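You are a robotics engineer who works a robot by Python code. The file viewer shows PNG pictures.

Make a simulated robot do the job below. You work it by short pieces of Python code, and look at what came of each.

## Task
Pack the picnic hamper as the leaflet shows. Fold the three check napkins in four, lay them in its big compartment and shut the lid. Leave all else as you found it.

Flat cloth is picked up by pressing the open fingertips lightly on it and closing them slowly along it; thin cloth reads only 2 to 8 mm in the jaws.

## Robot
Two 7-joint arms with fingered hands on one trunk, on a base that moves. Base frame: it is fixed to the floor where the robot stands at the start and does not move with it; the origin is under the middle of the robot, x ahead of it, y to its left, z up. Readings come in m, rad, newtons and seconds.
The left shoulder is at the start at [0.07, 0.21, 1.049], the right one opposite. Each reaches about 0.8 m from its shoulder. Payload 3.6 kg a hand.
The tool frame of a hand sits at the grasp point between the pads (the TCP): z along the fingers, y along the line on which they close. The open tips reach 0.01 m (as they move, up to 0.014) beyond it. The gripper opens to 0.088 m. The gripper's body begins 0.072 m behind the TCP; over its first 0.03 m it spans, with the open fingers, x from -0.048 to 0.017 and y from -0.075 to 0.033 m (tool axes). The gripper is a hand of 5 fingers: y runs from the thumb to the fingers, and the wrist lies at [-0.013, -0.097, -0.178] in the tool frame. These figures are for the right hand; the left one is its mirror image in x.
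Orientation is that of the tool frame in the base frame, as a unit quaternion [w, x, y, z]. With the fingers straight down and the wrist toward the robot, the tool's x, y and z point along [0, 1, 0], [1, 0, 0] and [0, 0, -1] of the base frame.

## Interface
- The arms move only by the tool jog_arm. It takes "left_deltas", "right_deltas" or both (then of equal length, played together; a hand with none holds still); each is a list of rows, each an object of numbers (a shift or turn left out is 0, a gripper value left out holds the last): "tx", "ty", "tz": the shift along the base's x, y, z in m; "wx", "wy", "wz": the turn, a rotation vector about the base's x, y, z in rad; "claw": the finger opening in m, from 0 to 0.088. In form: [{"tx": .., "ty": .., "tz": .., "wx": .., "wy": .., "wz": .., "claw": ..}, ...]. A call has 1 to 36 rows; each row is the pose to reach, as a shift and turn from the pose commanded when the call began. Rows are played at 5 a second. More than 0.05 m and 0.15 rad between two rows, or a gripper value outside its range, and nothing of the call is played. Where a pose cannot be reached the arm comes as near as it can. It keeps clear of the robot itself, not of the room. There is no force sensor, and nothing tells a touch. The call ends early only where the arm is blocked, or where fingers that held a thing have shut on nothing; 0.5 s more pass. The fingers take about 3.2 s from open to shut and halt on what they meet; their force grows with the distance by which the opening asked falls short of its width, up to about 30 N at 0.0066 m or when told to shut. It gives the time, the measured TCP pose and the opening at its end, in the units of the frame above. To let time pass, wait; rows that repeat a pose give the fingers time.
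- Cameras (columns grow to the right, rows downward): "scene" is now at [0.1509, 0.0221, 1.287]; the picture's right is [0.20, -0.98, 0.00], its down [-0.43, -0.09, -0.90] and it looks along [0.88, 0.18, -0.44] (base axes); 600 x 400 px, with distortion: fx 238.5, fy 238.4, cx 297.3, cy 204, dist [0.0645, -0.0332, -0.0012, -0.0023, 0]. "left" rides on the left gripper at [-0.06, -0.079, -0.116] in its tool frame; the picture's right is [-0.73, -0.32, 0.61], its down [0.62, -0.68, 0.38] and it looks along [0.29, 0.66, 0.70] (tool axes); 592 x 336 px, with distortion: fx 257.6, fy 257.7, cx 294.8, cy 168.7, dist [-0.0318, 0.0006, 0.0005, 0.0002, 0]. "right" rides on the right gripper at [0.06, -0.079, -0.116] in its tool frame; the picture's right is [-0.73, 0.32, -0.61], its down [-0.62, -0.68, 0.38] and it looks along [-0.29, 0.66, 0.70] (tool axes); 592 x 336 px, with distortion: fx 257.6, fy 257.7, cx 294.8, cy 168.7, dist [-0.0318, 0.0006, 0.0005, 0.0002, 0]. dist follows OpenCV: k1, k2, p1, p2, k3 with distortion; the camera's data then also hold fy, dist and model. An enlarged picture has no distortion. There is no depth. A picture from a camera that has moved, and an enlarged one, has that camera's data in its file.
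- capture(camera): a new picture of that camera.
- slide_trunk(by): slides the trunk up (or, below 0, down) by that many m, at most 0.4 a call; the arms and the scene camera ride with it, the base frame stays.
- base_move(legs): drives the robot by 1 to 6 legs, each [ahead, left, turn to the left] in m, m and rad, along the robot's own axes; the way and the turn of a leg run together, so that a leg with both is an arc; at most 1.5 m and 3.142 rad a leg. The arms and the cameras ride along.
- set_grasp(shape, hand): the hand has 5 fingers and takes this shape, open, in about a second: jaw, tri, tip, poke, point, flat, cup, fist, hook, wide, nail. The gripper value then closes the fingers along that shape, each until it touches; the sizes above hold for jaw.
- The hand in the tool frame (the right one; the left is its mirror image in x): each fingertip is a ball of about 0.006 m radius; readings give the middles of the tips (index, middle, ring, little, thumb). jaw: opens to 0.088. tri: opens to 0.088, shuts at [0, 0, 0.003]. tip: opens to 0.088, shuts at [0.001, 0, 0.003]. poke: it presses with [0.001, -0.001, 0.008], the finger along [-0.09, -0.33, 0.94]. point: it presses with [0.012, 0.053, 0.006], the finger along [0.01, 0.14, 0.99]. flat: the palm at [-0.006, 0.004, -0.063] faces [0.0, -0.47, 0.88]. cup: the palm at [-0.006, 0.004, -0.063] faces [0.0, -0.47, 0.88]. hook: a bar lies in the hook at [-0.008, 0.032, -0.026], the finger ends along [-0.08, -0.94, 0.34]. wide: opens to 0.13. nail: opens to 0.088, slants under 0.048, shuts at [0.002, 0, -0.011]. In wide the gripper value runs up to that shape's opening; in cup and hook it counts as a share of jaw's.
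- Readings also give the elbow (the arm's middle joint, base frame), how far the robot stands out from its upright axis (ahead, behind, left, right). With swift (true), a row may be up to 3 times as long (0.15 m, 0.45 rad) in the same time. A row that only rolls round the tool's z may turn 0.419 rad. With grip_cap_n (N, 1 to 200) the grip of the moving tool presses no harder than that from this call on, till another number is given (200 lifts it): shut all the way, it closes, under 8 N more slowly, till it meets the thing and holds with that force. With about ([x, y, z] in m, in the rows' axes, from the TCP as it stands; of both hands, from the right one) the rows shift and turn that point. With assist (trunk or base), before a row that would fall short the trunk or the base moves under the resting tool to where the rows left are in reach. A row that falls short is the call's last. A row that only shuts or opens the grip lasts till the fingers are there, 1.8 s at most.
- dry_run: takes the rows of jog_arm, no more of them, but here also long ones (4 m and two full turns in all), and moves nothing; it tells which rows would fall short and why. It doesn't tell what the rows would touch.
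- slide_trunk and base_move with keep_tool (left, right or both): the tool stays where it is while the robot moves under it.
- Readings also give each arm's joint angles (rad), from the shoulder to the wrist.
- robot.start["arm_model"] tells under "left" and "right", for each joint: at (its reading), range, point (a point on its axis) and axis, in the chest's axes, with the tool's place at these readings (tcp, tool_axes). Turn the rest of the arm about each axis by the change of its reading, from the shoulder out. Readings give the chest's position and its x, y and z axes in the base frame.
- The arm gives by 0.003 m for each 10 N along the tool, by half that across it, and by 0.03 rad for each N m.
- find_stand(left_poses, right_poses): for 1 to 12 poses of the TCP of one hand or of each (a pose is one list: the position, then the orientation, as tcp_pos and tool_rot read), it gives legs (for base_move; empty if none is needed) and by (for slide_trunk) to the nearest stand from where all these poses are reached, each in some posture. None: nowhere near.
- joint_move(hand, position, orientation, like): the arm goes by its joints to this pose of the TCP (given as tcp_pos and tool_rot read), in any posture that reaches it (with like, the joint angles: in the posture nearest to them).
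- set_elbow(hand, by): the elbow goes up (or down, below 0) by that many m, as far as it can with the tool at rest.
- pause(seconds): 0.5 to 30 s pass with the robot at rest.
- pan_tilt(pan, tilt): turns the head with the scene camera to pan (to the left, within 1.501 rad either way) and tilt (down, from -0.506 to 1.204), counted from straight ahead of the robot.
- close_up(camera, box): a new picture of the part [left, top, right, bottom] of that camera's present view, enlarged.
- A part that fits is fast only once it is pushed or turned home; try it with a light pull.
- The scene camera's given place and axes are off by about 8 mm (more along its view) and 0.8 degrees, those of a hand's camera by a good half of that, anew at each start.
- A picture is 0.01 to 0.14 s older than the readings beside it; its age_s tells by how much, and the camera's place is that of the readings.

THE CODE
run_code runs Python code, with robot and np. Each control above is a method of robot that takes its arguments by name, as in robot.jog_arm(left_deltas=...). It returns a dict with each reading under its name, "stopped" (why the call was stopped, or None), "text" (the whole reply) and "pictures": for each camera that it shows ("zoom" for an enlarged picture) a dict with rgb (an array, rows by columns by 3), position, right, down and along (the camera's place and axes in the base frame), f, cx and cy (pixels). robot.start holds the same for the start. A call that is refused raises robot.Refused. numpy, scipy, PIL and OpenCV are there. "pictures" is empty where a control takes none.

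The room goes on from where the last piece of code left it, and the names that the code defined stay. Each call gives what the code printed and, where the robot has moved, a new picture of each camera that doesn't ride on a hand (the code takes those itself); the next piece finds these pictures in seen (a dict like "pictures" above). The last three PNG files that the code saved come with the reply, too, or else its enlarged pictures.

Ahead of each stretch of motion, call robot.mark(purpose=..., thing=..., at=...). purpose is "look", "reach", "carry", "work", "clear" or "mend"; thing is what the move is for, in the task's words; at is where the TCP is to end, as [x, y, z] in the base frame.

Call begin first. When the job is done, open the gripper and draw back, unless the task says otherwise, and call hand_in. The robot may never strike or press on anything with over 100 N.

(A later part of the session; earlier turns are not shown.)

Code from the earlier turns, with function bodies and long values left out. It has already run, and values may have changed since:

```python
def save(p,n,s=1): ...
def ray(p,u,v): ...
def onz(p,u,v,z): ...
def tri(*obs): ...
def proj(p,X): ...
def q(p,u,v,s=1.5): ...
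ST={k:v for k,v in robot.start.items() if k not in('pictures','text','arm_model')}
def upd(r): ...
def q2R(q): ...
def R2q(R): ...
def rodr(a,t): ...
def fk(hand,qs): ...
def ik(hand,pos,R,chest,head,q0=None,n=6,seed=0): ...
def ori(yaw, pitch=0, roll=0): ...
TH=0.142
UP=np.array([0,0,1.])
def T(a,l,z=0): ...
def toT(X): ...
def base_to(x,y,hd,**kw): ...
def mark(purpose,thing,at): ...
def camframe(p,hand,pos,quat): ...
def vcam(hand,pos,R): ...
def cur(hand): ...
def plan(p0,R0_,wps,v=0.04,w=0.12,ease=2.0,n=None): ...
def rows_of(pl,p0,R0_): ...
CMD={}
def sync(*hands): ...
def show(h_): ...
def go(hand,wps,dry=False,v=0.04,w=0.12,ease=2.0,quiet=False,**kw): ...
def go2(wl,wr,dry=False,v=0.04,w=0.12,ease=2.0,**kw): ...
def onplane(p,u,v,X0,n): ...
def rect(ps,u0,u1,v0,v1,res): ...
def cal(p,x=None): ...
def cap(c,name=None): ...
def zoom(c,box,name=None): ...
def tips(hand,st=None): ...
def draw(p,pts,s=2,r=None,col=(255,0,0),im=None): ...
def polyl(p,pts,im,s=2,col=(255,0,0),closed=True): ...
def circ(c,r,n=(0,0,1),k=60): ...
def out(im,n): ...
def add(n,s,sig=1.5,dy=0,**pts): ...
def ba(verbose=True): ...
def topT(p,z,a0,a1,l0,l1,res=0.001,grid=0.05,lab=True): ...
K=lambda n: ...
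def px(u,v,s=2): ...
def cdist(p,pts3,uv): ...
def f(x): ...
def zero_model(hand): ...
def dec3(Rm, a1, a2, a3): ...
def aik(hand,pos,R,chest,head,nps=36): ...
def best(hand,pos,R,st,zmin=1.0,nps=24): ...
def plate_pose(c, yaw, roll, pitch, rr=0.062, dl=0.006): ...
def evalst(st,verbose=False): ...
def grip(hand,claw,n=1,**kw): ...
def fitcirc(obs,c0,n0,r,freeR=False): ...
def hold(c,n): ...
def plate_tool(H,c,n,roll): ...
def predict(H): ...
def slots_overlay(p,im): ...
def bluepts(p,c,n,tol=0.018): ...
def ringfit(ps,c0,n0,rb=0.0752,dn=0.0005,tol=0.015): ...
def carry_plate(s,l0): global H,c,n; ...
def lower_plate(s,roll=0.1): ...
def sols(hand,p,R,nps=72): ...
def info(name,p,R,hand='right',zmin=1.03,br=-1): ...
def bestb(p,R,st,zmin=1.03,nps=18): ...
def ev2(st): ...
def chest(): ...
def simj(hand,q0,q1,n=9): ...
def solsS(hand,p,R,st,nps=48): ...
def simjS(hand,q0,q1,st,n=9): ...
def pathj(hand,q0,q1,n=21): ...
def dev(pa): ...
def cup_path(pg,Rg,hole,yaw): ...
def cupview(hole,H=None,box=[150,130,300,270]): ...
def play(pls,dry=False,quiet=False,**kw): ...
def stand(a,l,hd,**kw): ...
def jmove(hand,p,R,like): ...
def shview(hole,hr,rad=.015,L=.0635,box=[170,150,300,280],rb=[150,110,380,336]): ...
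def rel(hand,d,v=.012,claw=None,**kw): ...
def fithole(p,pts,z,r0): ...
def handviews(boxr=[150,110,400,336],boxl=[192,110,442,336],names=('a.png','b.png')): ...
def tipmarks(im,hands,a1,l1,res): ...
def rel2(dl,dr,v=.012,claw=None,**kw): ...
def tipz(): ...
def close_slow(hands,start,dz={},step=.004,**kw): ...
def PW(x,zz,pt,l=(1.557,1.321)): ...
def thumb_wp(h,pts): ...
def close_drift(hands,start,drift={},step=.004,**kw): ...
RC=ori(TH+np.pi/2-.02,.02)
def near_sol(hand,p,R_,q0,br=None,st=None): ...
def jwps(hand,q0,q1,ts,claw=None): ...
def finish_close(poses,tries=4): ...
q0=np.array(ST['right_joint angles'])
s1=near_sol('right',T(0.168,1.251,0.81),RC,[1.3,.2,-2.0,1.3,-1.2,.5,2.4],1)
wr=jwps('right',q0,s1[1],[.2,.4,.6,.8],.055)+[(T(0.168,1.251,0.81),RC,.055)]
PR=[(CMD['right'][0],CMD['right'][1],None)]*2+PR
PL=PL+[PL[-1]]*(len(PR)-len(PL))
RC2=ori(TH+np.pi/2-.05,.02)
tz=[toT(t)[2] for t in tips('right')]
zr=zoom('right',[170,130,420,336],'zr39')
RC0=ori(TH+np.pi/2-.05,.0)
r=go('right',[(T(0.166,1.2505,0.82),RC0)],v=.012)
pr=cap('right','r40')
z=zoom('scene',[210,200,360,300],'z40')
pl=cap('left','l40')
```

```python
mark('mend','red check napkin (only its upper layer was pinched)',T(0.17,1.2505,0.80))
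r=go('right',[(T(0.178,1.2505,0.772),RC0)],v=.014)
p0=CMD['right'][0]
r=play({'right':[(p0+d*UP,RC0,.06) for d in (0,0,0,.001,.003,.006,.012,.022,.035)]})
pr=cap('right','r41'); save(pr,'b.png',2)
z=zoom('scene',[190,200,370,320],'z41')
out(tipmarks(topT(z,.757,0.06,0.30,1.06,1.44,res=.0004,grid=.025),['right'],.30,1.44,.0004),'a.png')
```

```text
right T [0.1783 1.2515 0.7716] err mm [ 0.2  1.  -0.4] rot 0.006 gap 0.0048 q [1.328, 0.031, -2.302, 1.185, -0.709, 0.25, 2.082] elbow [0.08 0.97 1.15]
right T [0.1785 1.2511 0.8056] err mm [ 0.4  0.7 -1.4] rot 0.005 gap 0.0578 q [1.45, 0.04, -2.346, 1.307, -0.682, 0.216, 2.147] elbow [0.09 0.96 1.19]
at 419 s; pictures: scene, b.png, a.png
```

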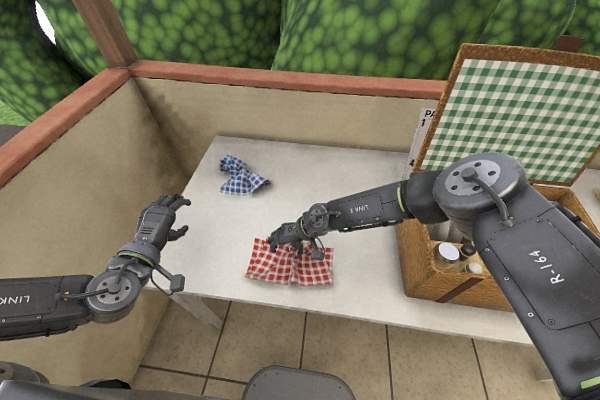

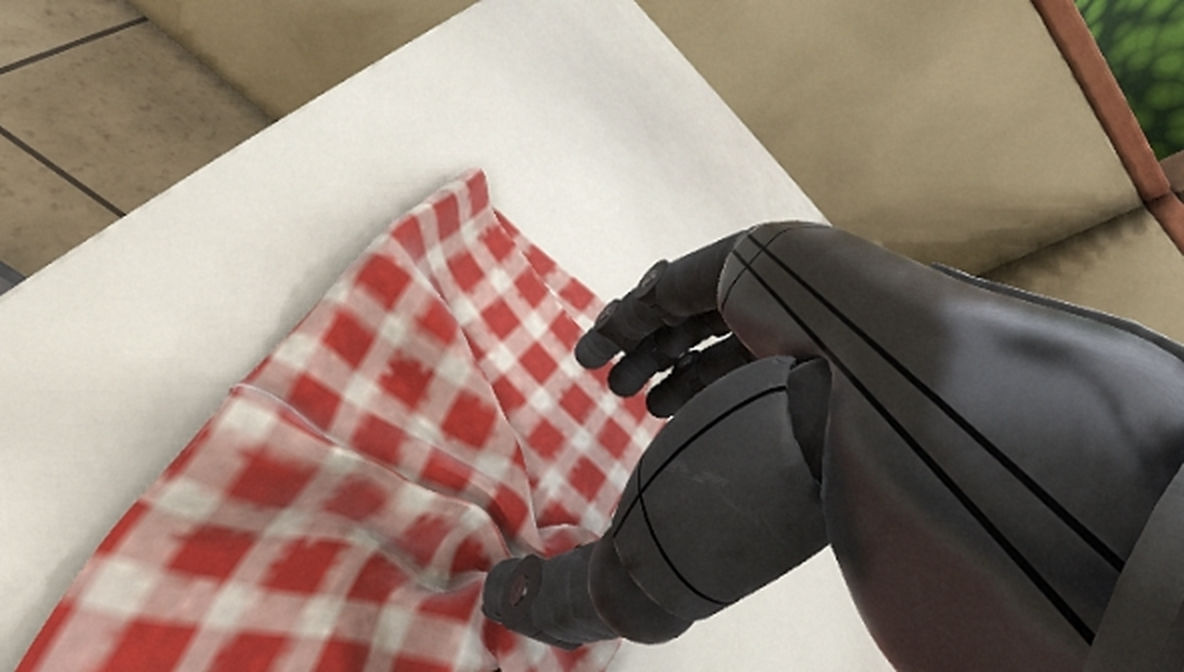

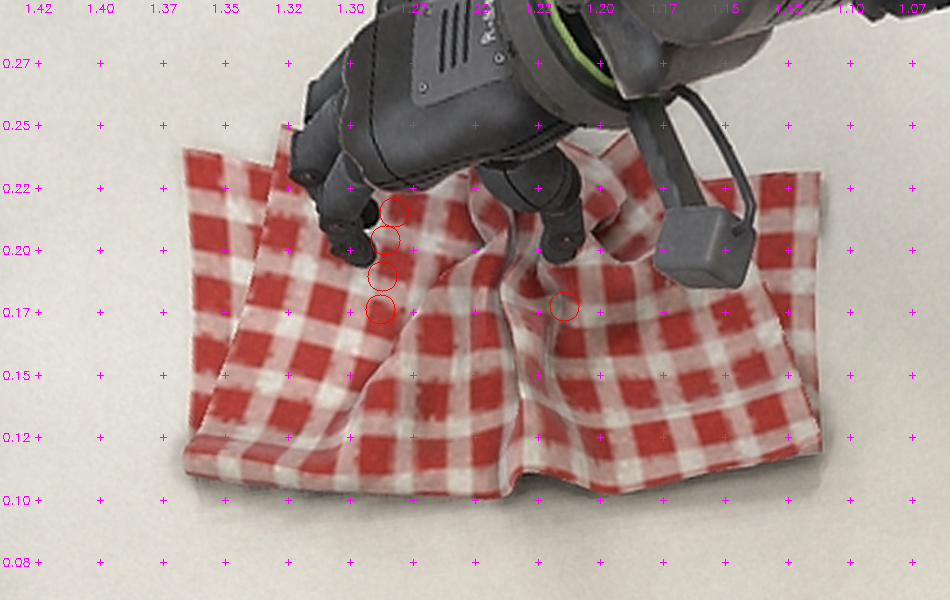

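```python
RLs=ori(TH-.05,.015); RRs=ori(TH+np.pi/2-.03,.02)
wl=[(T(0.125,1.37,0.87),ori(TH-.05,.2),.022),(T(0.112,1.335,0.79),RLs,.022)]
wr=[(T(0.116,1.15,0.795),RRs,.045)]
r=go2(wl,wr,dry=True,v=.03,w=.13)
if 'every row is in reach' in r['text']:
    mark('mend','red check napkin (take its fold by both ends)',T(0.116,1.15,0.76))
    r=go2(wl,wr,v=.03,w=.13)
    pl=cap('left','l42'); pr=cap('right','r42'); save(pr,'a.png',2); save(pl,'b.png',2)
    z=zoom('scene',[190,200,370,320],'z42')
    out(tipmarks(topT(z,.757,0.06,0.30,1.06,1.44,res=.0004,grid=.025),['left','right'],.30,1.44,.0004),'c.png')
```

```text
dry 11 rows: every row is in reach
left fingertips at the last pose, as now bent (base frame): [[0.629, 1.186, 0.786], [0.628, 1.2, 0.785], [0.627, 1.214, 0.789], [0.627, 1.227, 0.799], [0.571, 1.185, 0.786]]
right fingertips at the last pose, as now bent (base frame): [[0.622, 1.041, 0.792], [0.636, 1.042, 0.792], [0.65, 1.044, 0.795], [0.662, 1.043, 0.805], [0.635, 0.969, 0.791]]
left T [0.1113 1.3358 0.7891] err mm [-0.8  0.7 -0.9] rot 0.006 gap 0.0228 q [0.6, 0.941, -1.513, 2.089, -0.023, -1.127, 1.522] elbow [-0.08  1.61  1.08]
right T [0.1158 1.1506 0.7945] err mm [-0.3  0.6 -0.5] rot 0.006 gap 0.0445 q [1.504, 0.323, -2.464, 1.691, -0.747, 0.023, 2.037] elbow [0.08 0.87 1.2 ]
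at 422 s; pictures: scene, a.png, b.png, c.png
```

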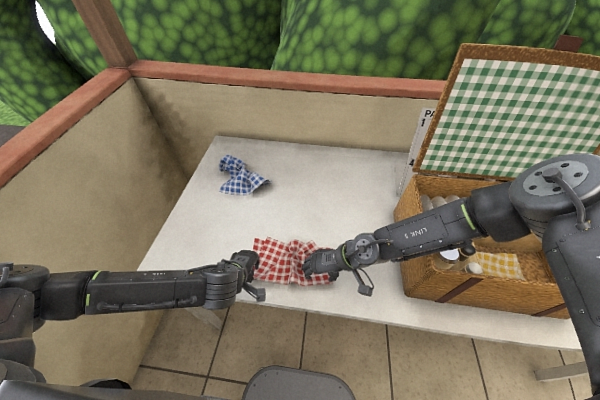

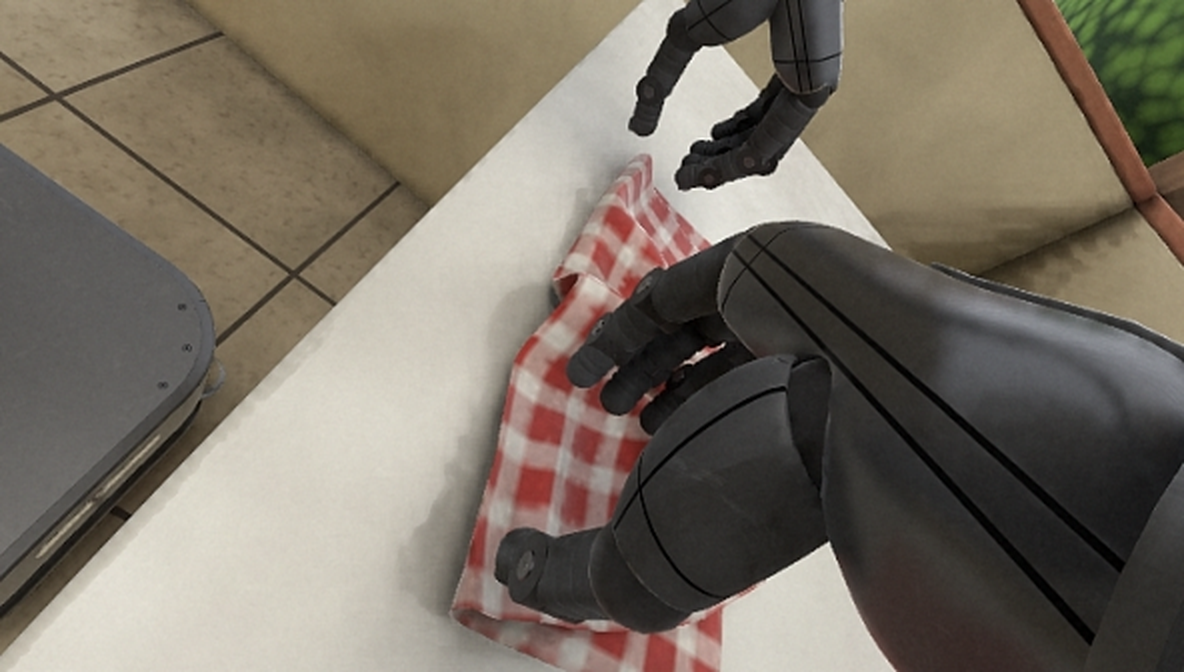

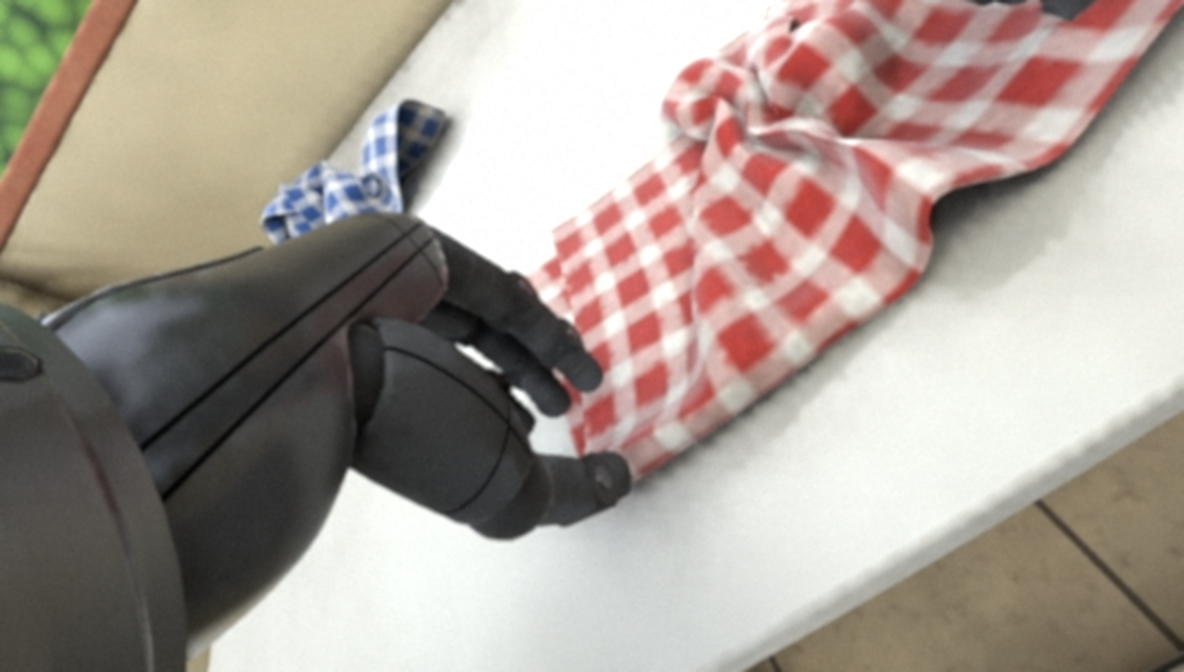

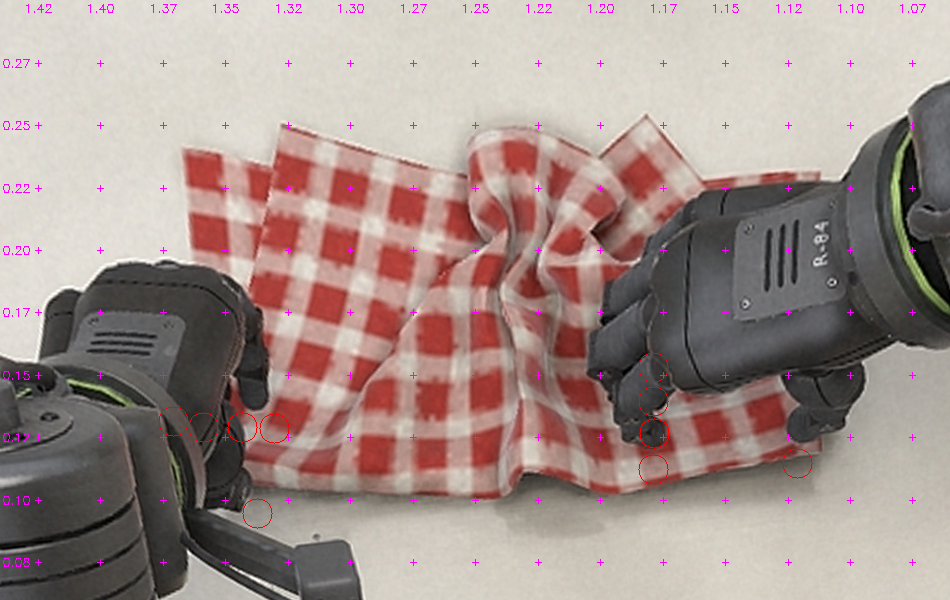

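```python
print([np.round(toT(onz(pr,*px(u,v),.758)),3) for u,v in [(453,611),(515,365),(645,156)]],[np.round(toT(onz(pl,*px(u,v),.758)),3) for u,v in [(640,478),(750,405)]])
RRs=ori(TH+np.pi/2+.13,.02)
tl,tr=T(0.112,1.335,0.758),T(0.118,1.152,0.7585)
r=go2([(tl+.014*UP,RLs,.022),(tl,RLs,.022,.008)],[(tr+.014*UP,RRs,.045),(tr,RRs,.045,.008)],v=.015)
for h in('left','right'): print(h,[np.round(toT(t),4).tolist() for t in tips(h)])
handviews()
```

```text
[array([0.118, 1.111, 0.758]), array([0.102, 1.19 , 0.758]), array([0.115, 1.376, 0.758])] [array([0.104, 1.341, 0.758]), array([0.101, 1.298, 0.758])]
left T [0.1107 1.3354 0.7603] err mm [-1.3  0.2  2.3] rot 0.009 gap 0.0218 q [0.583, 0.897, -1.546, 1.986, -0.079, -1.068, 1.567] elbow [-0.08  1.6   1.07]
right T [0.118  1.1527 0.7619] err mm [-0.1  0.7  3.4] rot 0.004 gap 0.0456 q [1.304, 0.365, -2.264, 1.503, -0.894, 0.272, 1.901] elbow [0.07 0.87 1.15]
left [[0.1277, 1.3291, 0.7575], [0.1283, 1.3427, 0.7579], [0.1286, 1.3582, 0.7603], [0.1309, 1.3702, 0.7714], [0.094, 1.3364, 0.7575]]
right [[0.1099, 1.1798, 0.7591], [0.1244, 1.1817, 0.7597], [0.1368, 1.1842, 0.7622], [0.1502, 1.1864, 0.7728], [0.1215, 1.1241, 0.7582]]
at 424 s; pictures: scene, a.png, b.png
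```

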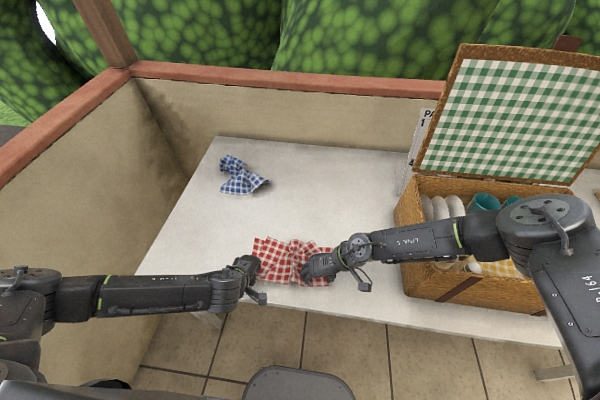

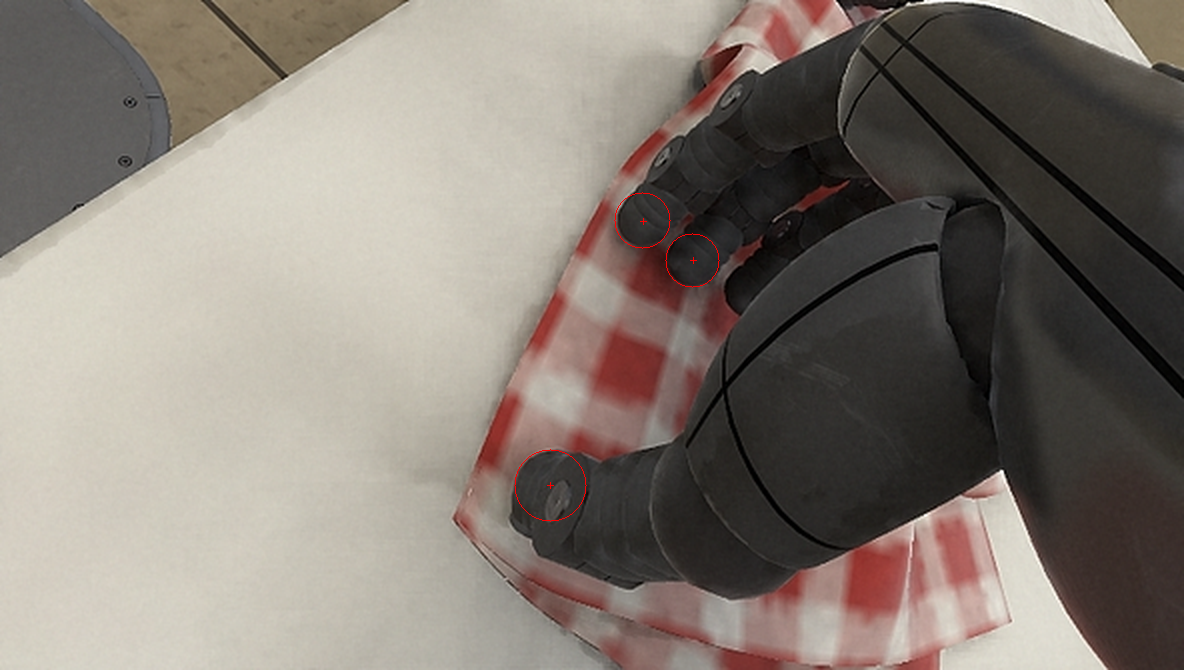

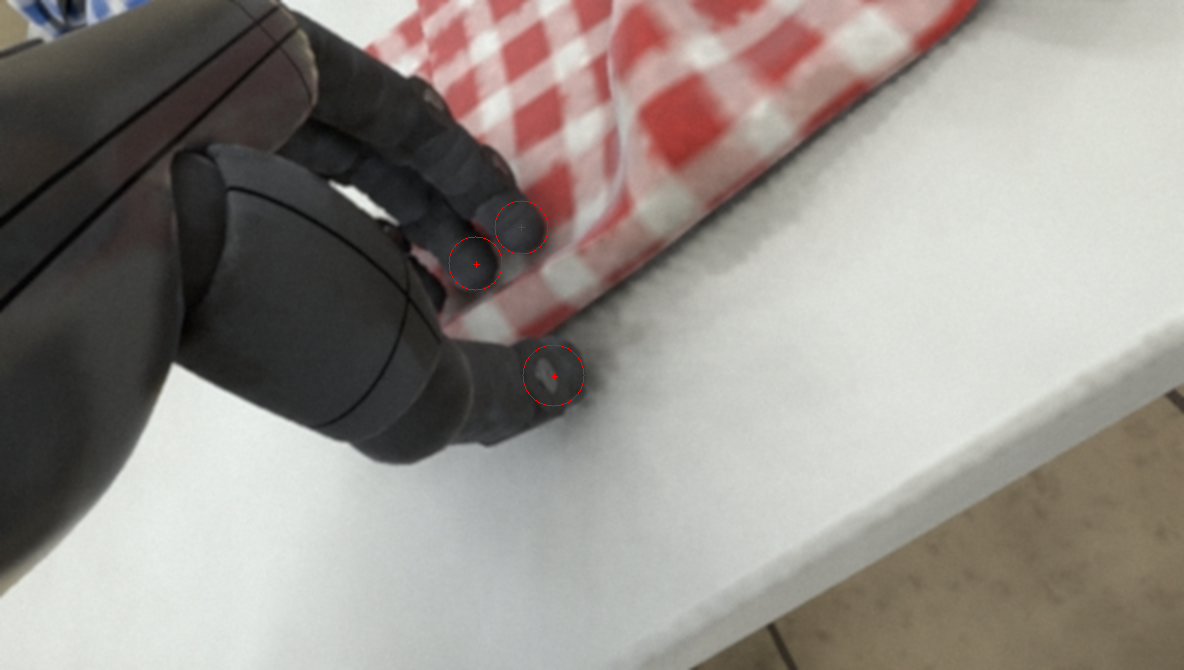

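```python
def close2(spec,n=10,**kw):
    pls={}
    for h,(start,dr) in spec.items():
        p_,R_=CMD[h][:2]; cs=np.linspace(start,0.004,n+1)[1:]; rows=[]
        for c in list(cs)+[0.003]*3:
            rows.append((p_+dr*(start-c)/2*R_.apply([0,1,0]),R_,float(c) if c>0.0118 else 0.0))
        pls[h]=rows
    r=play(pls,**kw)
    if r['stopped']:
        sync(*spec); r=finish_close({h:pls[h][-1][:2] for h in spec})
    for h in spec: print(h,ST[h+'_finger_gap'],[np.round(toT(t),4).tolist() for t in tips(h)])
    return r
r=close2({'left':(.022,1),'right':(.045,1)},grip_cap_n=20)
handviews()
```

```text
left T [0.12   1.3345 0.7598] err mm [-1.5 -0.3  1.7] rot 0.01 gap 0.0061 q [0.595, 0.888, -1.538, 1.963, -0.058, -1.052, 1.553] elbow [-0.08  1.6   1.07]
right T [0.1147 1.173  0.7604] err mm [-0.6  0.1  1.5] rot 0.011 gap 0.0075 q [1.3, 0.311, -2.272, 1.485, -0.883, 0.246, 1.927] elbow [0.07 0.88 1.15]
left 0.0061 [[0.1296, 1.3312, 0.7568], [0.1276, 1.3428, 0.7579], [0.1248, 1.3573, 0.7603], [0.1276, 1.3699, 0.7698], [0.1187, 1.3358, 0.7608]]
right 0.0075 [[0.109, 1.182, 0.758], [0.1227, 1.1834, 0.7582], [0.1365, 1.1817, 0.7608], [0.1488, 1.1856, 0.7709], [0.1147, 1.1712, 0.7602]]
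at 427 s; pictures: scene, a.png, b.png
```

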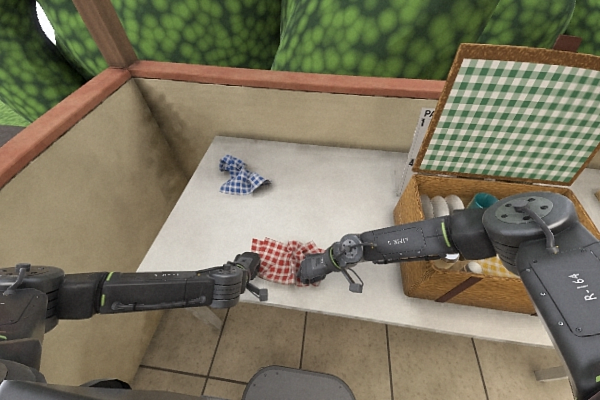

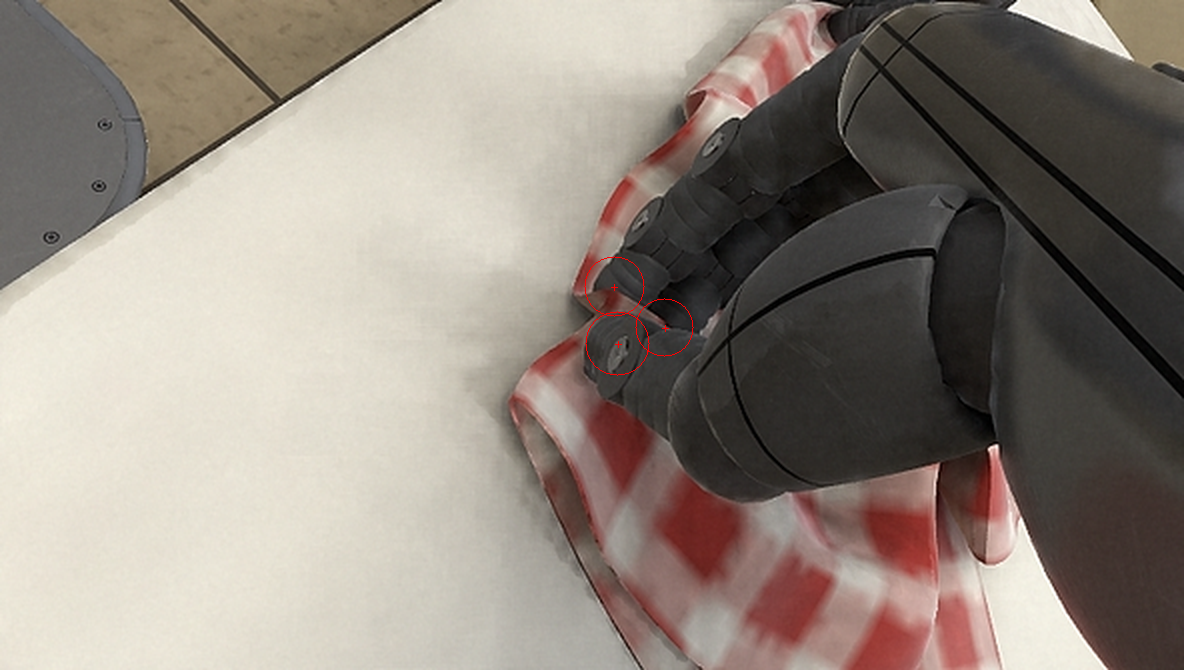

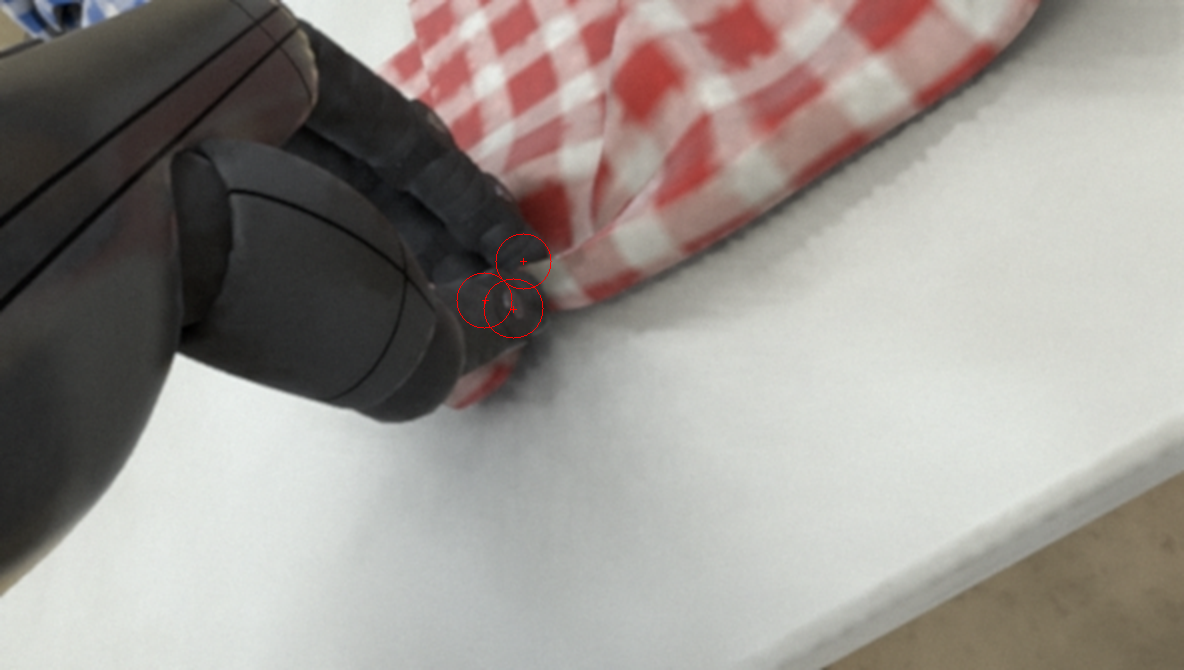

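```python
RL2=ori(TH-.05,.12); RR2=ori(TH+np.pi/2,.02)
wl=[(T(0.135,1.34,0.80),RLs),(T(0.20,1.352,0.89),RL2),(T(0.295,1.36,0.925),RL2)]
wr=[(T(0.128,1.167,0.80),RRs),(T(0.196,1.16,0.89),RR2),(T(0.293,1.16,0.925),RR2)]
r=go2(wl,wr,dry=True,v=.022)
if 'every row is in reach' in r['text']:
    r=go2(wl,wr,v=.022)
    pl=cap('left','l43'); pr=cap('right','r43'); save(pr,'a.png',2); save(pl,'b.png',2)
    z=zoom('scene',[190,160,370,280],'z43'); save(z,'c.png',2)
```

```text
dry 14 rows: every row is in reach
left fingertips at the last pose, as now bent (base frame): [[0.787, 1.237, 0.922], [0.784, 1.248, 0.923], [0.78, 1.262, 0.924], [0.779, 1.275, 0.934], [0.777, 1.24, 0.925]]
right fingertips at the last pose, as now bent (base frame): [[0.8, 1.05, 0.922], [0.812, 1.052, 0.923], [0.827, 1.05, 0.924], [0.84, 1.053, 0.935], [0.805, 1.039, 0.924]]
left T [0.2943 1.3611 0.9242] err mm [-0.9  0.9 -0.8] rot 0.005 gap 0.0 q [1.016, 0.901, -1.356, 1.85, 0.487, -1.028, 1.147] elbow [-0.01  1.6   1.14]
right T [0.2931 1.1613 0.9247] err mm [-0.1  1.3 -0.3] rot 0.004 gap 0.0065 q [1.543, 0.265, -2.059, 1.089, -0.639, 0.757, 1.894] elbow [0.09 0.9  1.22]
at 432 s; pictures: scene, a.png, b.png, c.png
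```

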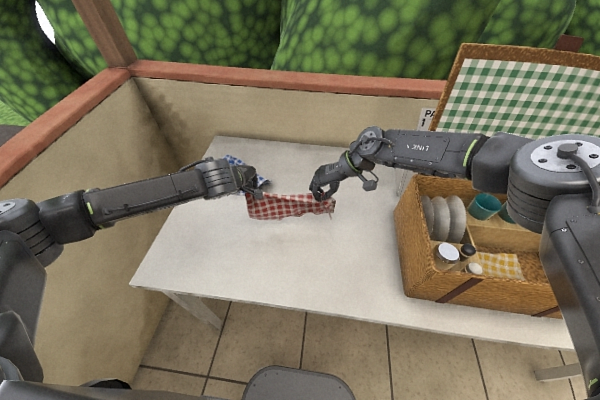

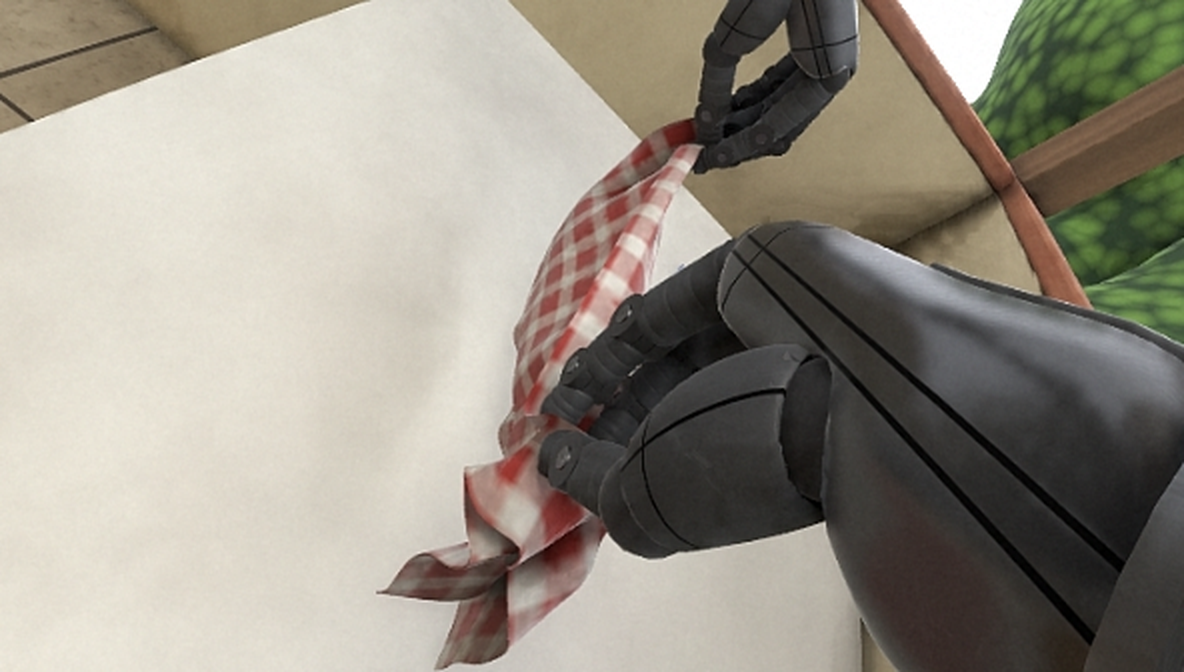

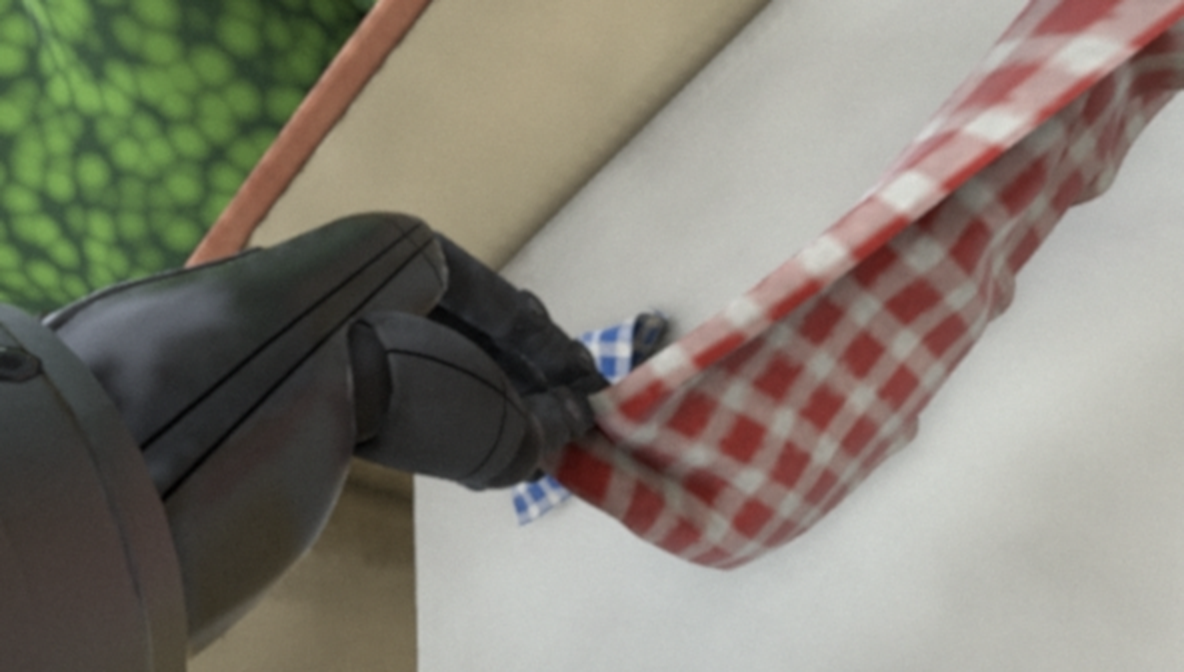

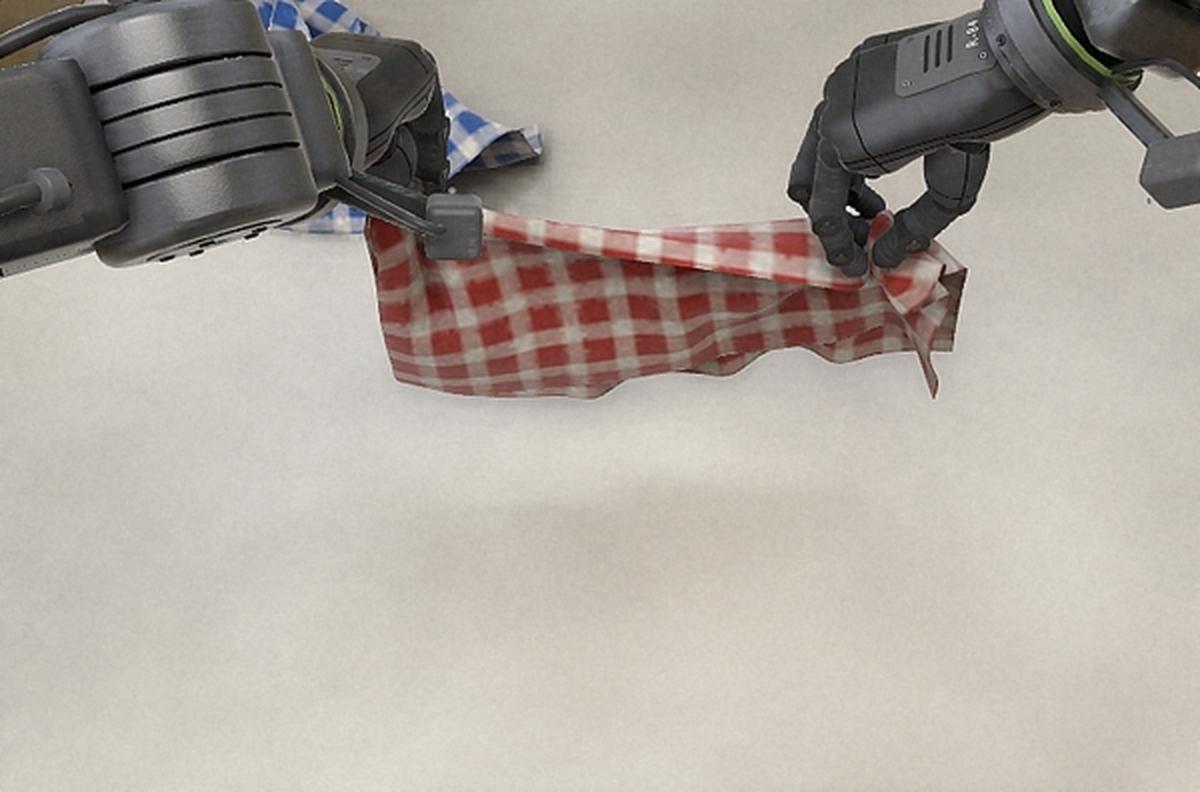

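```python
for nm,p_,a_,b_ in [('near R',pr,(378,593),(935,397)),('far R',pr,(437,668),(952,350)),('near L',pl,(725,570),(397,379))]:
    X,e=tri((p_,*px(*a_)),(z,*px(*b_))); print(nm,np.round(toT(X),3),e)
path=[(0.31,0.892),(0.275,0.868),(0.20,0.825),(0.12,0.777)]
wl=[(T(a,1.362,zz),RL2) for a,zz in path]; wr=[(T(a-.002,1.159,zz),RR2) for a,zz in path]
r=go2(wl,wr,dry=True,v=.018)
if 'every row is in reach' in r['text']:
    mark('mend','red check napkin (lay it flat again)',wr[-1][0])
    r=go2(wl,wr,v=.018)
    pl=cap('left','l44'); pr=cap('right','r44'); save(pr,'a.png',2); save(pl,'b.png',2)
    z=zoom('scene',[190,200,370,320],'z44'); save(z,'c.png',2)
```

```text
near R [0.293 1.128 0.822] [0.0006, 0.0006]
far R [0.335 1.119 0.803] [0.0005, 0.0005]
near L [0.288 1.387 0.803] [0.0002, 0.0002]
dry 17 rows: every row is in reach
left fingertips at the last pose, as now bent (base frame): [[0.612, 1.211, 0.773], [0.611, 1.227, 0.774], [0.603, 1.239, 0.776], [0.602, 1.251, 0.786], [0.61, 1.217, 0.778]]
right fingertips at the last pose, as now bent (base frame): [[0.624, 1.024, 0.774], [0.639, 1.026, 0.774], [0.654, 1.023, 0.776], [0.667, 1.027, 0.787], [0.63, 1.013, 0.776]]
left T [0.1194 1.3626 0.7759] err mm [-0.6  0.5 -1.1] rot 0.005 gap 0.0 q [0.503, 0.991, -1.468, 2.032, -0.213, -1.014, 1.6] elbow [-0.1   1.62  1.08]
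right T [0.118  1.1601 0.7765] err mm [-0.2  1.1 -0.5] rot 0.005 gap 0.0065 q [1.424, 0.307, -2.412, 1.602, -0.78, 0.077, 2.011] elbow [0.08 0.88 1.18]
at 436 s; pictures: scene, a.png, b.png, c.png
```

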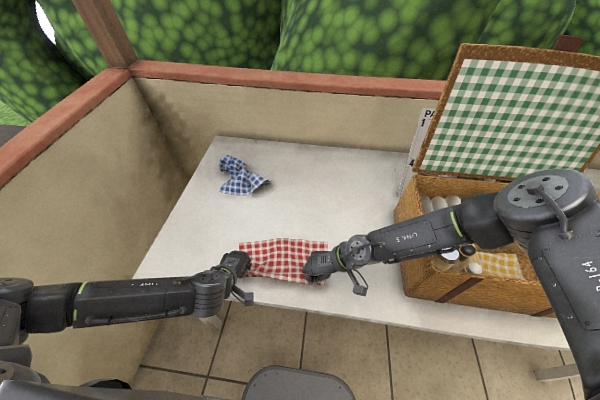

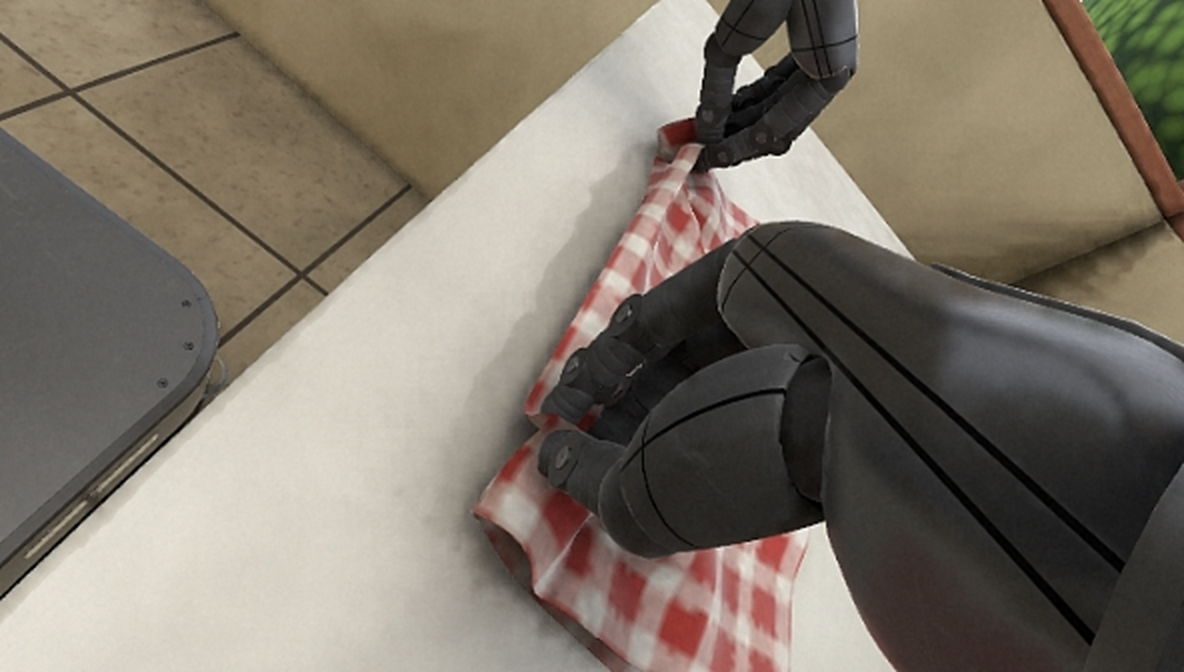

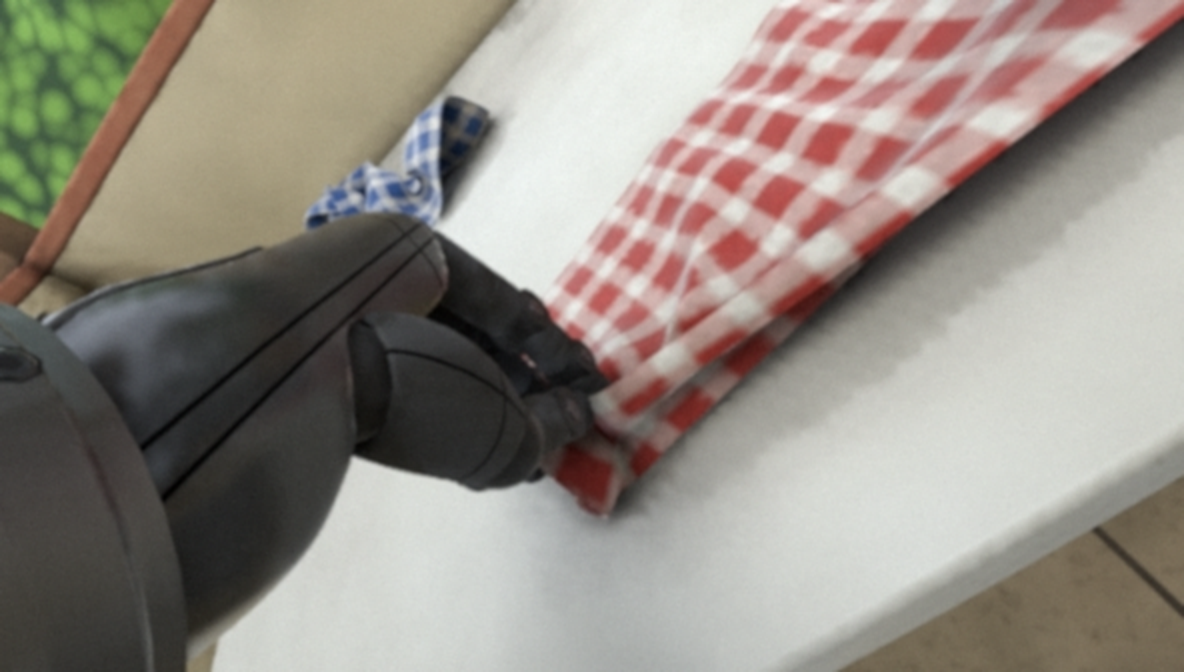

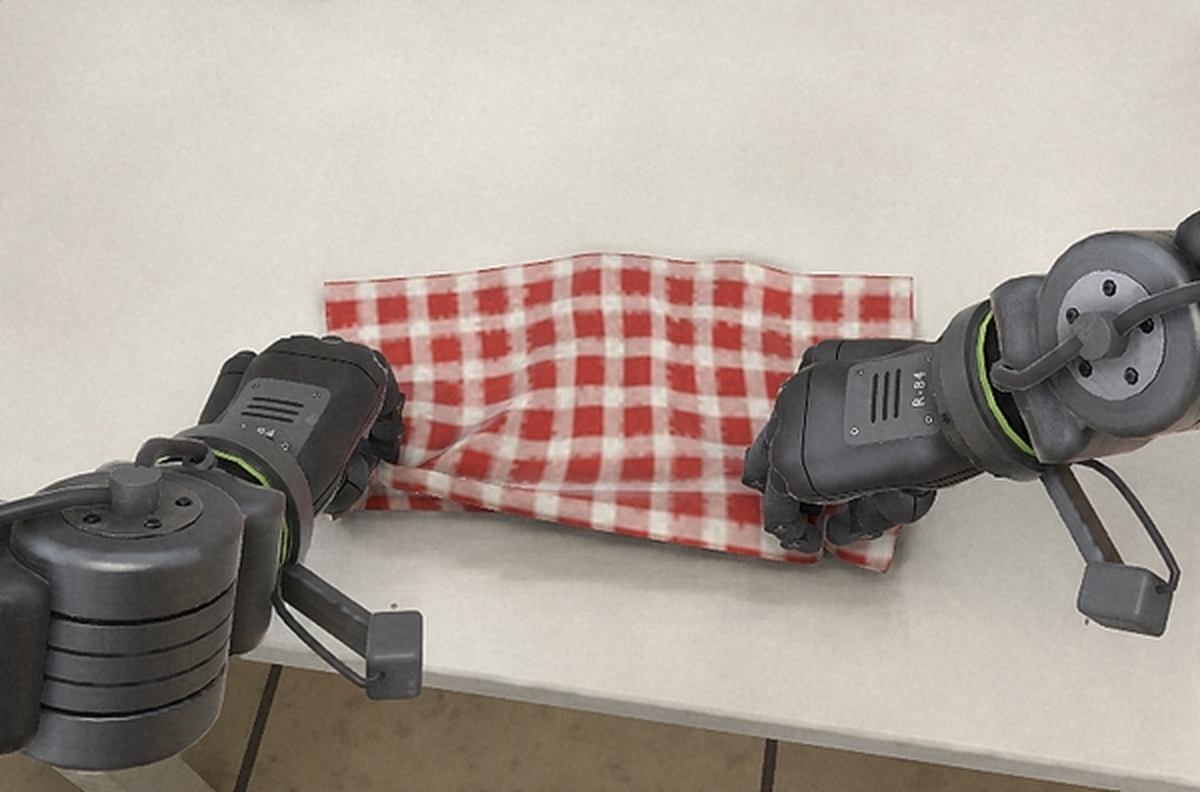

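```python
mark('clear','red check napkin',T(0.12,1.16,0.81))
pl_,pr_=CMD['left'][0],CMD['right'][0]
ds=(0.0,.002,.005,.011,.02,.033)
r=play({'left':[(pl_+d*UP,RL2,.035) for d in ds],'right':[(pr_+d*UP,RR2,.045) for d in ds]})
wl=[(T(0.135,1.42,0.88),ori(TH,.4)),(T(0.15,1.47,0.99),ori(TH,.8),.045)]
wr=[(T(0.166,1.265,0.81),RC2,.065)]
mark('reach','red check napkin (its middle, for the second fold)',T(0.166,1.255,0.76))
r=go2(wl,wr,v=.035)
z=zoom('scene',[190,200,370,320],'z45'); pr=cap('right','r45'); save(pr,'b.png',2)
out(tipmarks(topT(z,.757,0.06,0.30,1.06,1.44,res=.0004,grid=.025),['right'],.30,1.44,.0004),'a.png')
```

```text
left T [0.1191 1.3636 0.8088] err mm [-1.1  1.4 -1.2] rot 0.003 gap 0.036 q [0.56, 1.045, -1.477, 2.143, -0.143, -1.072, 1.566] elbow [-0.1   1.63  1.1 ]
right T [0.1182 1.1596 0.8097] err mm [ 0.1  0.7 -0.3] rot 0.004 gap 0.0449 q [1.543, 0.305, -2.456, 1.705, -0.744, 0.054, 2.047] elbow [0.09 0.88 1.21]
left T [0.1494 1.4708 0.9884] err mm [-0.7  0.7 -1.6] rot 0.006 gap 0.0439 q [0.412, 1.538, -1.332, 2.391, -0.934, -1.105, 2.126] elbow [-0.17  1.69  1.21]
right T [0.166  1.2655 0.809 ] err mm [-0.1  0.5 -1. ] rot 0.003 gap 0.0632 q [1.471, 0.005, -2.374, 1.342, -0.613, 0.162, 2.121] elbow [0.09 0.97 1.19]
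at 441 s; pictures: scene, b.png, a.png
```

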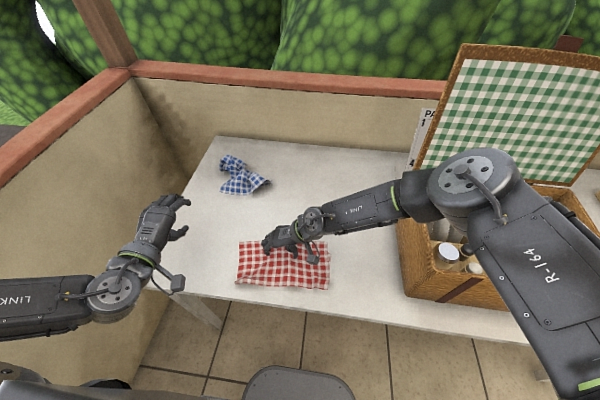

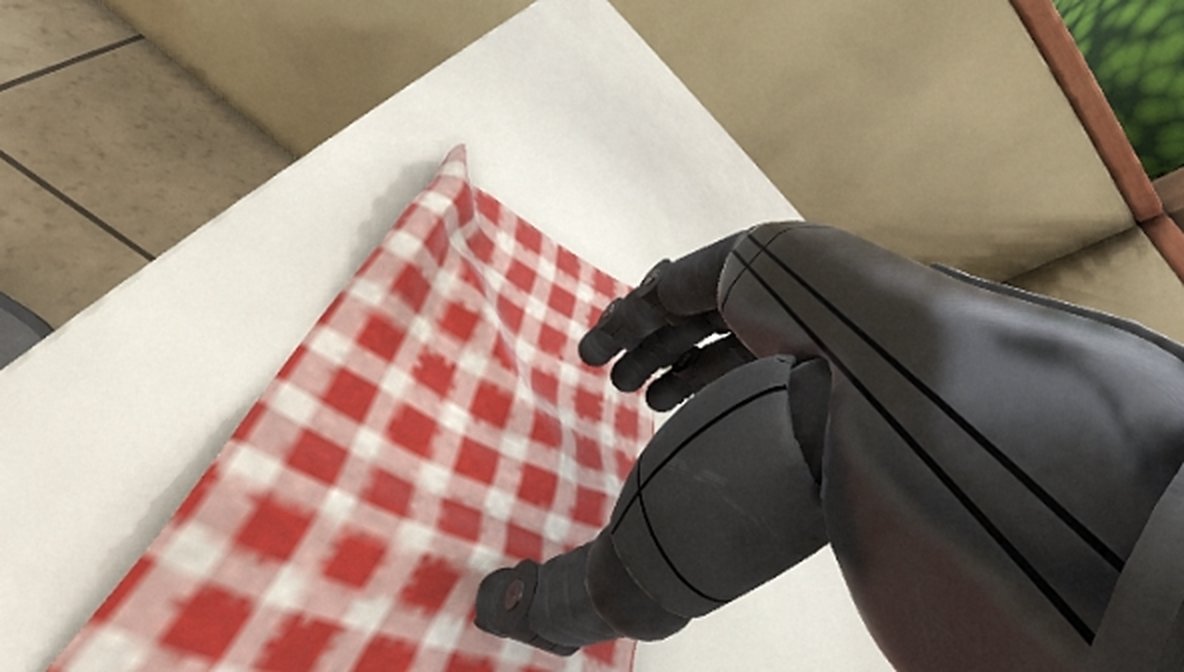

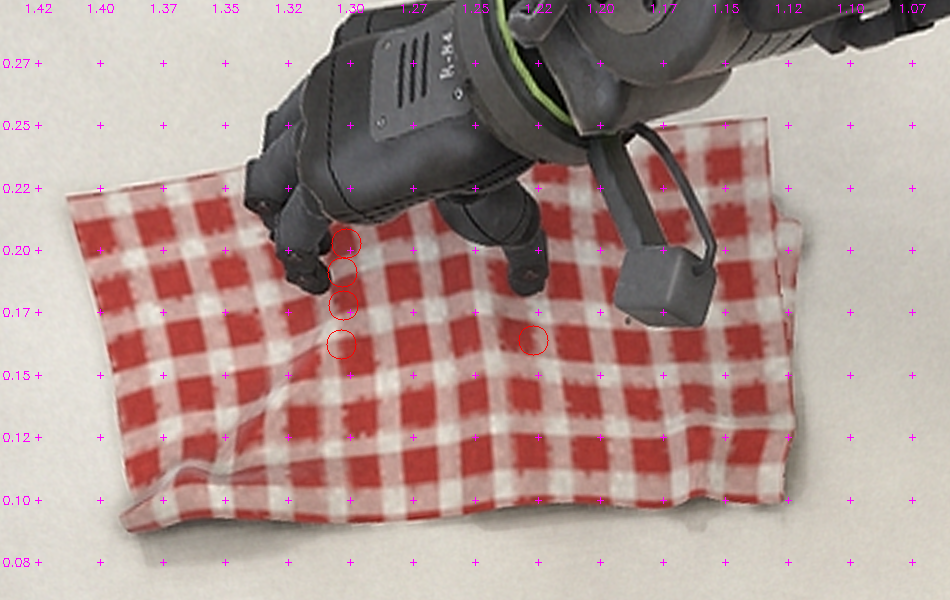

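```python
zz_=zoom('scene',[305,232,345,262],'z45b'); save(zz_,'a.png',2)
zz2=zoom('scene',[228,230,278,290],'z45c'); save(zz2,'b.png',2)
pl=cap('left','l45'); zl=zoom('left',[480,220,592,336],'zl45'); save(zl,'c.png',2)
```

```text
at 441 s; pictures: a.png, b.png, c.png
```

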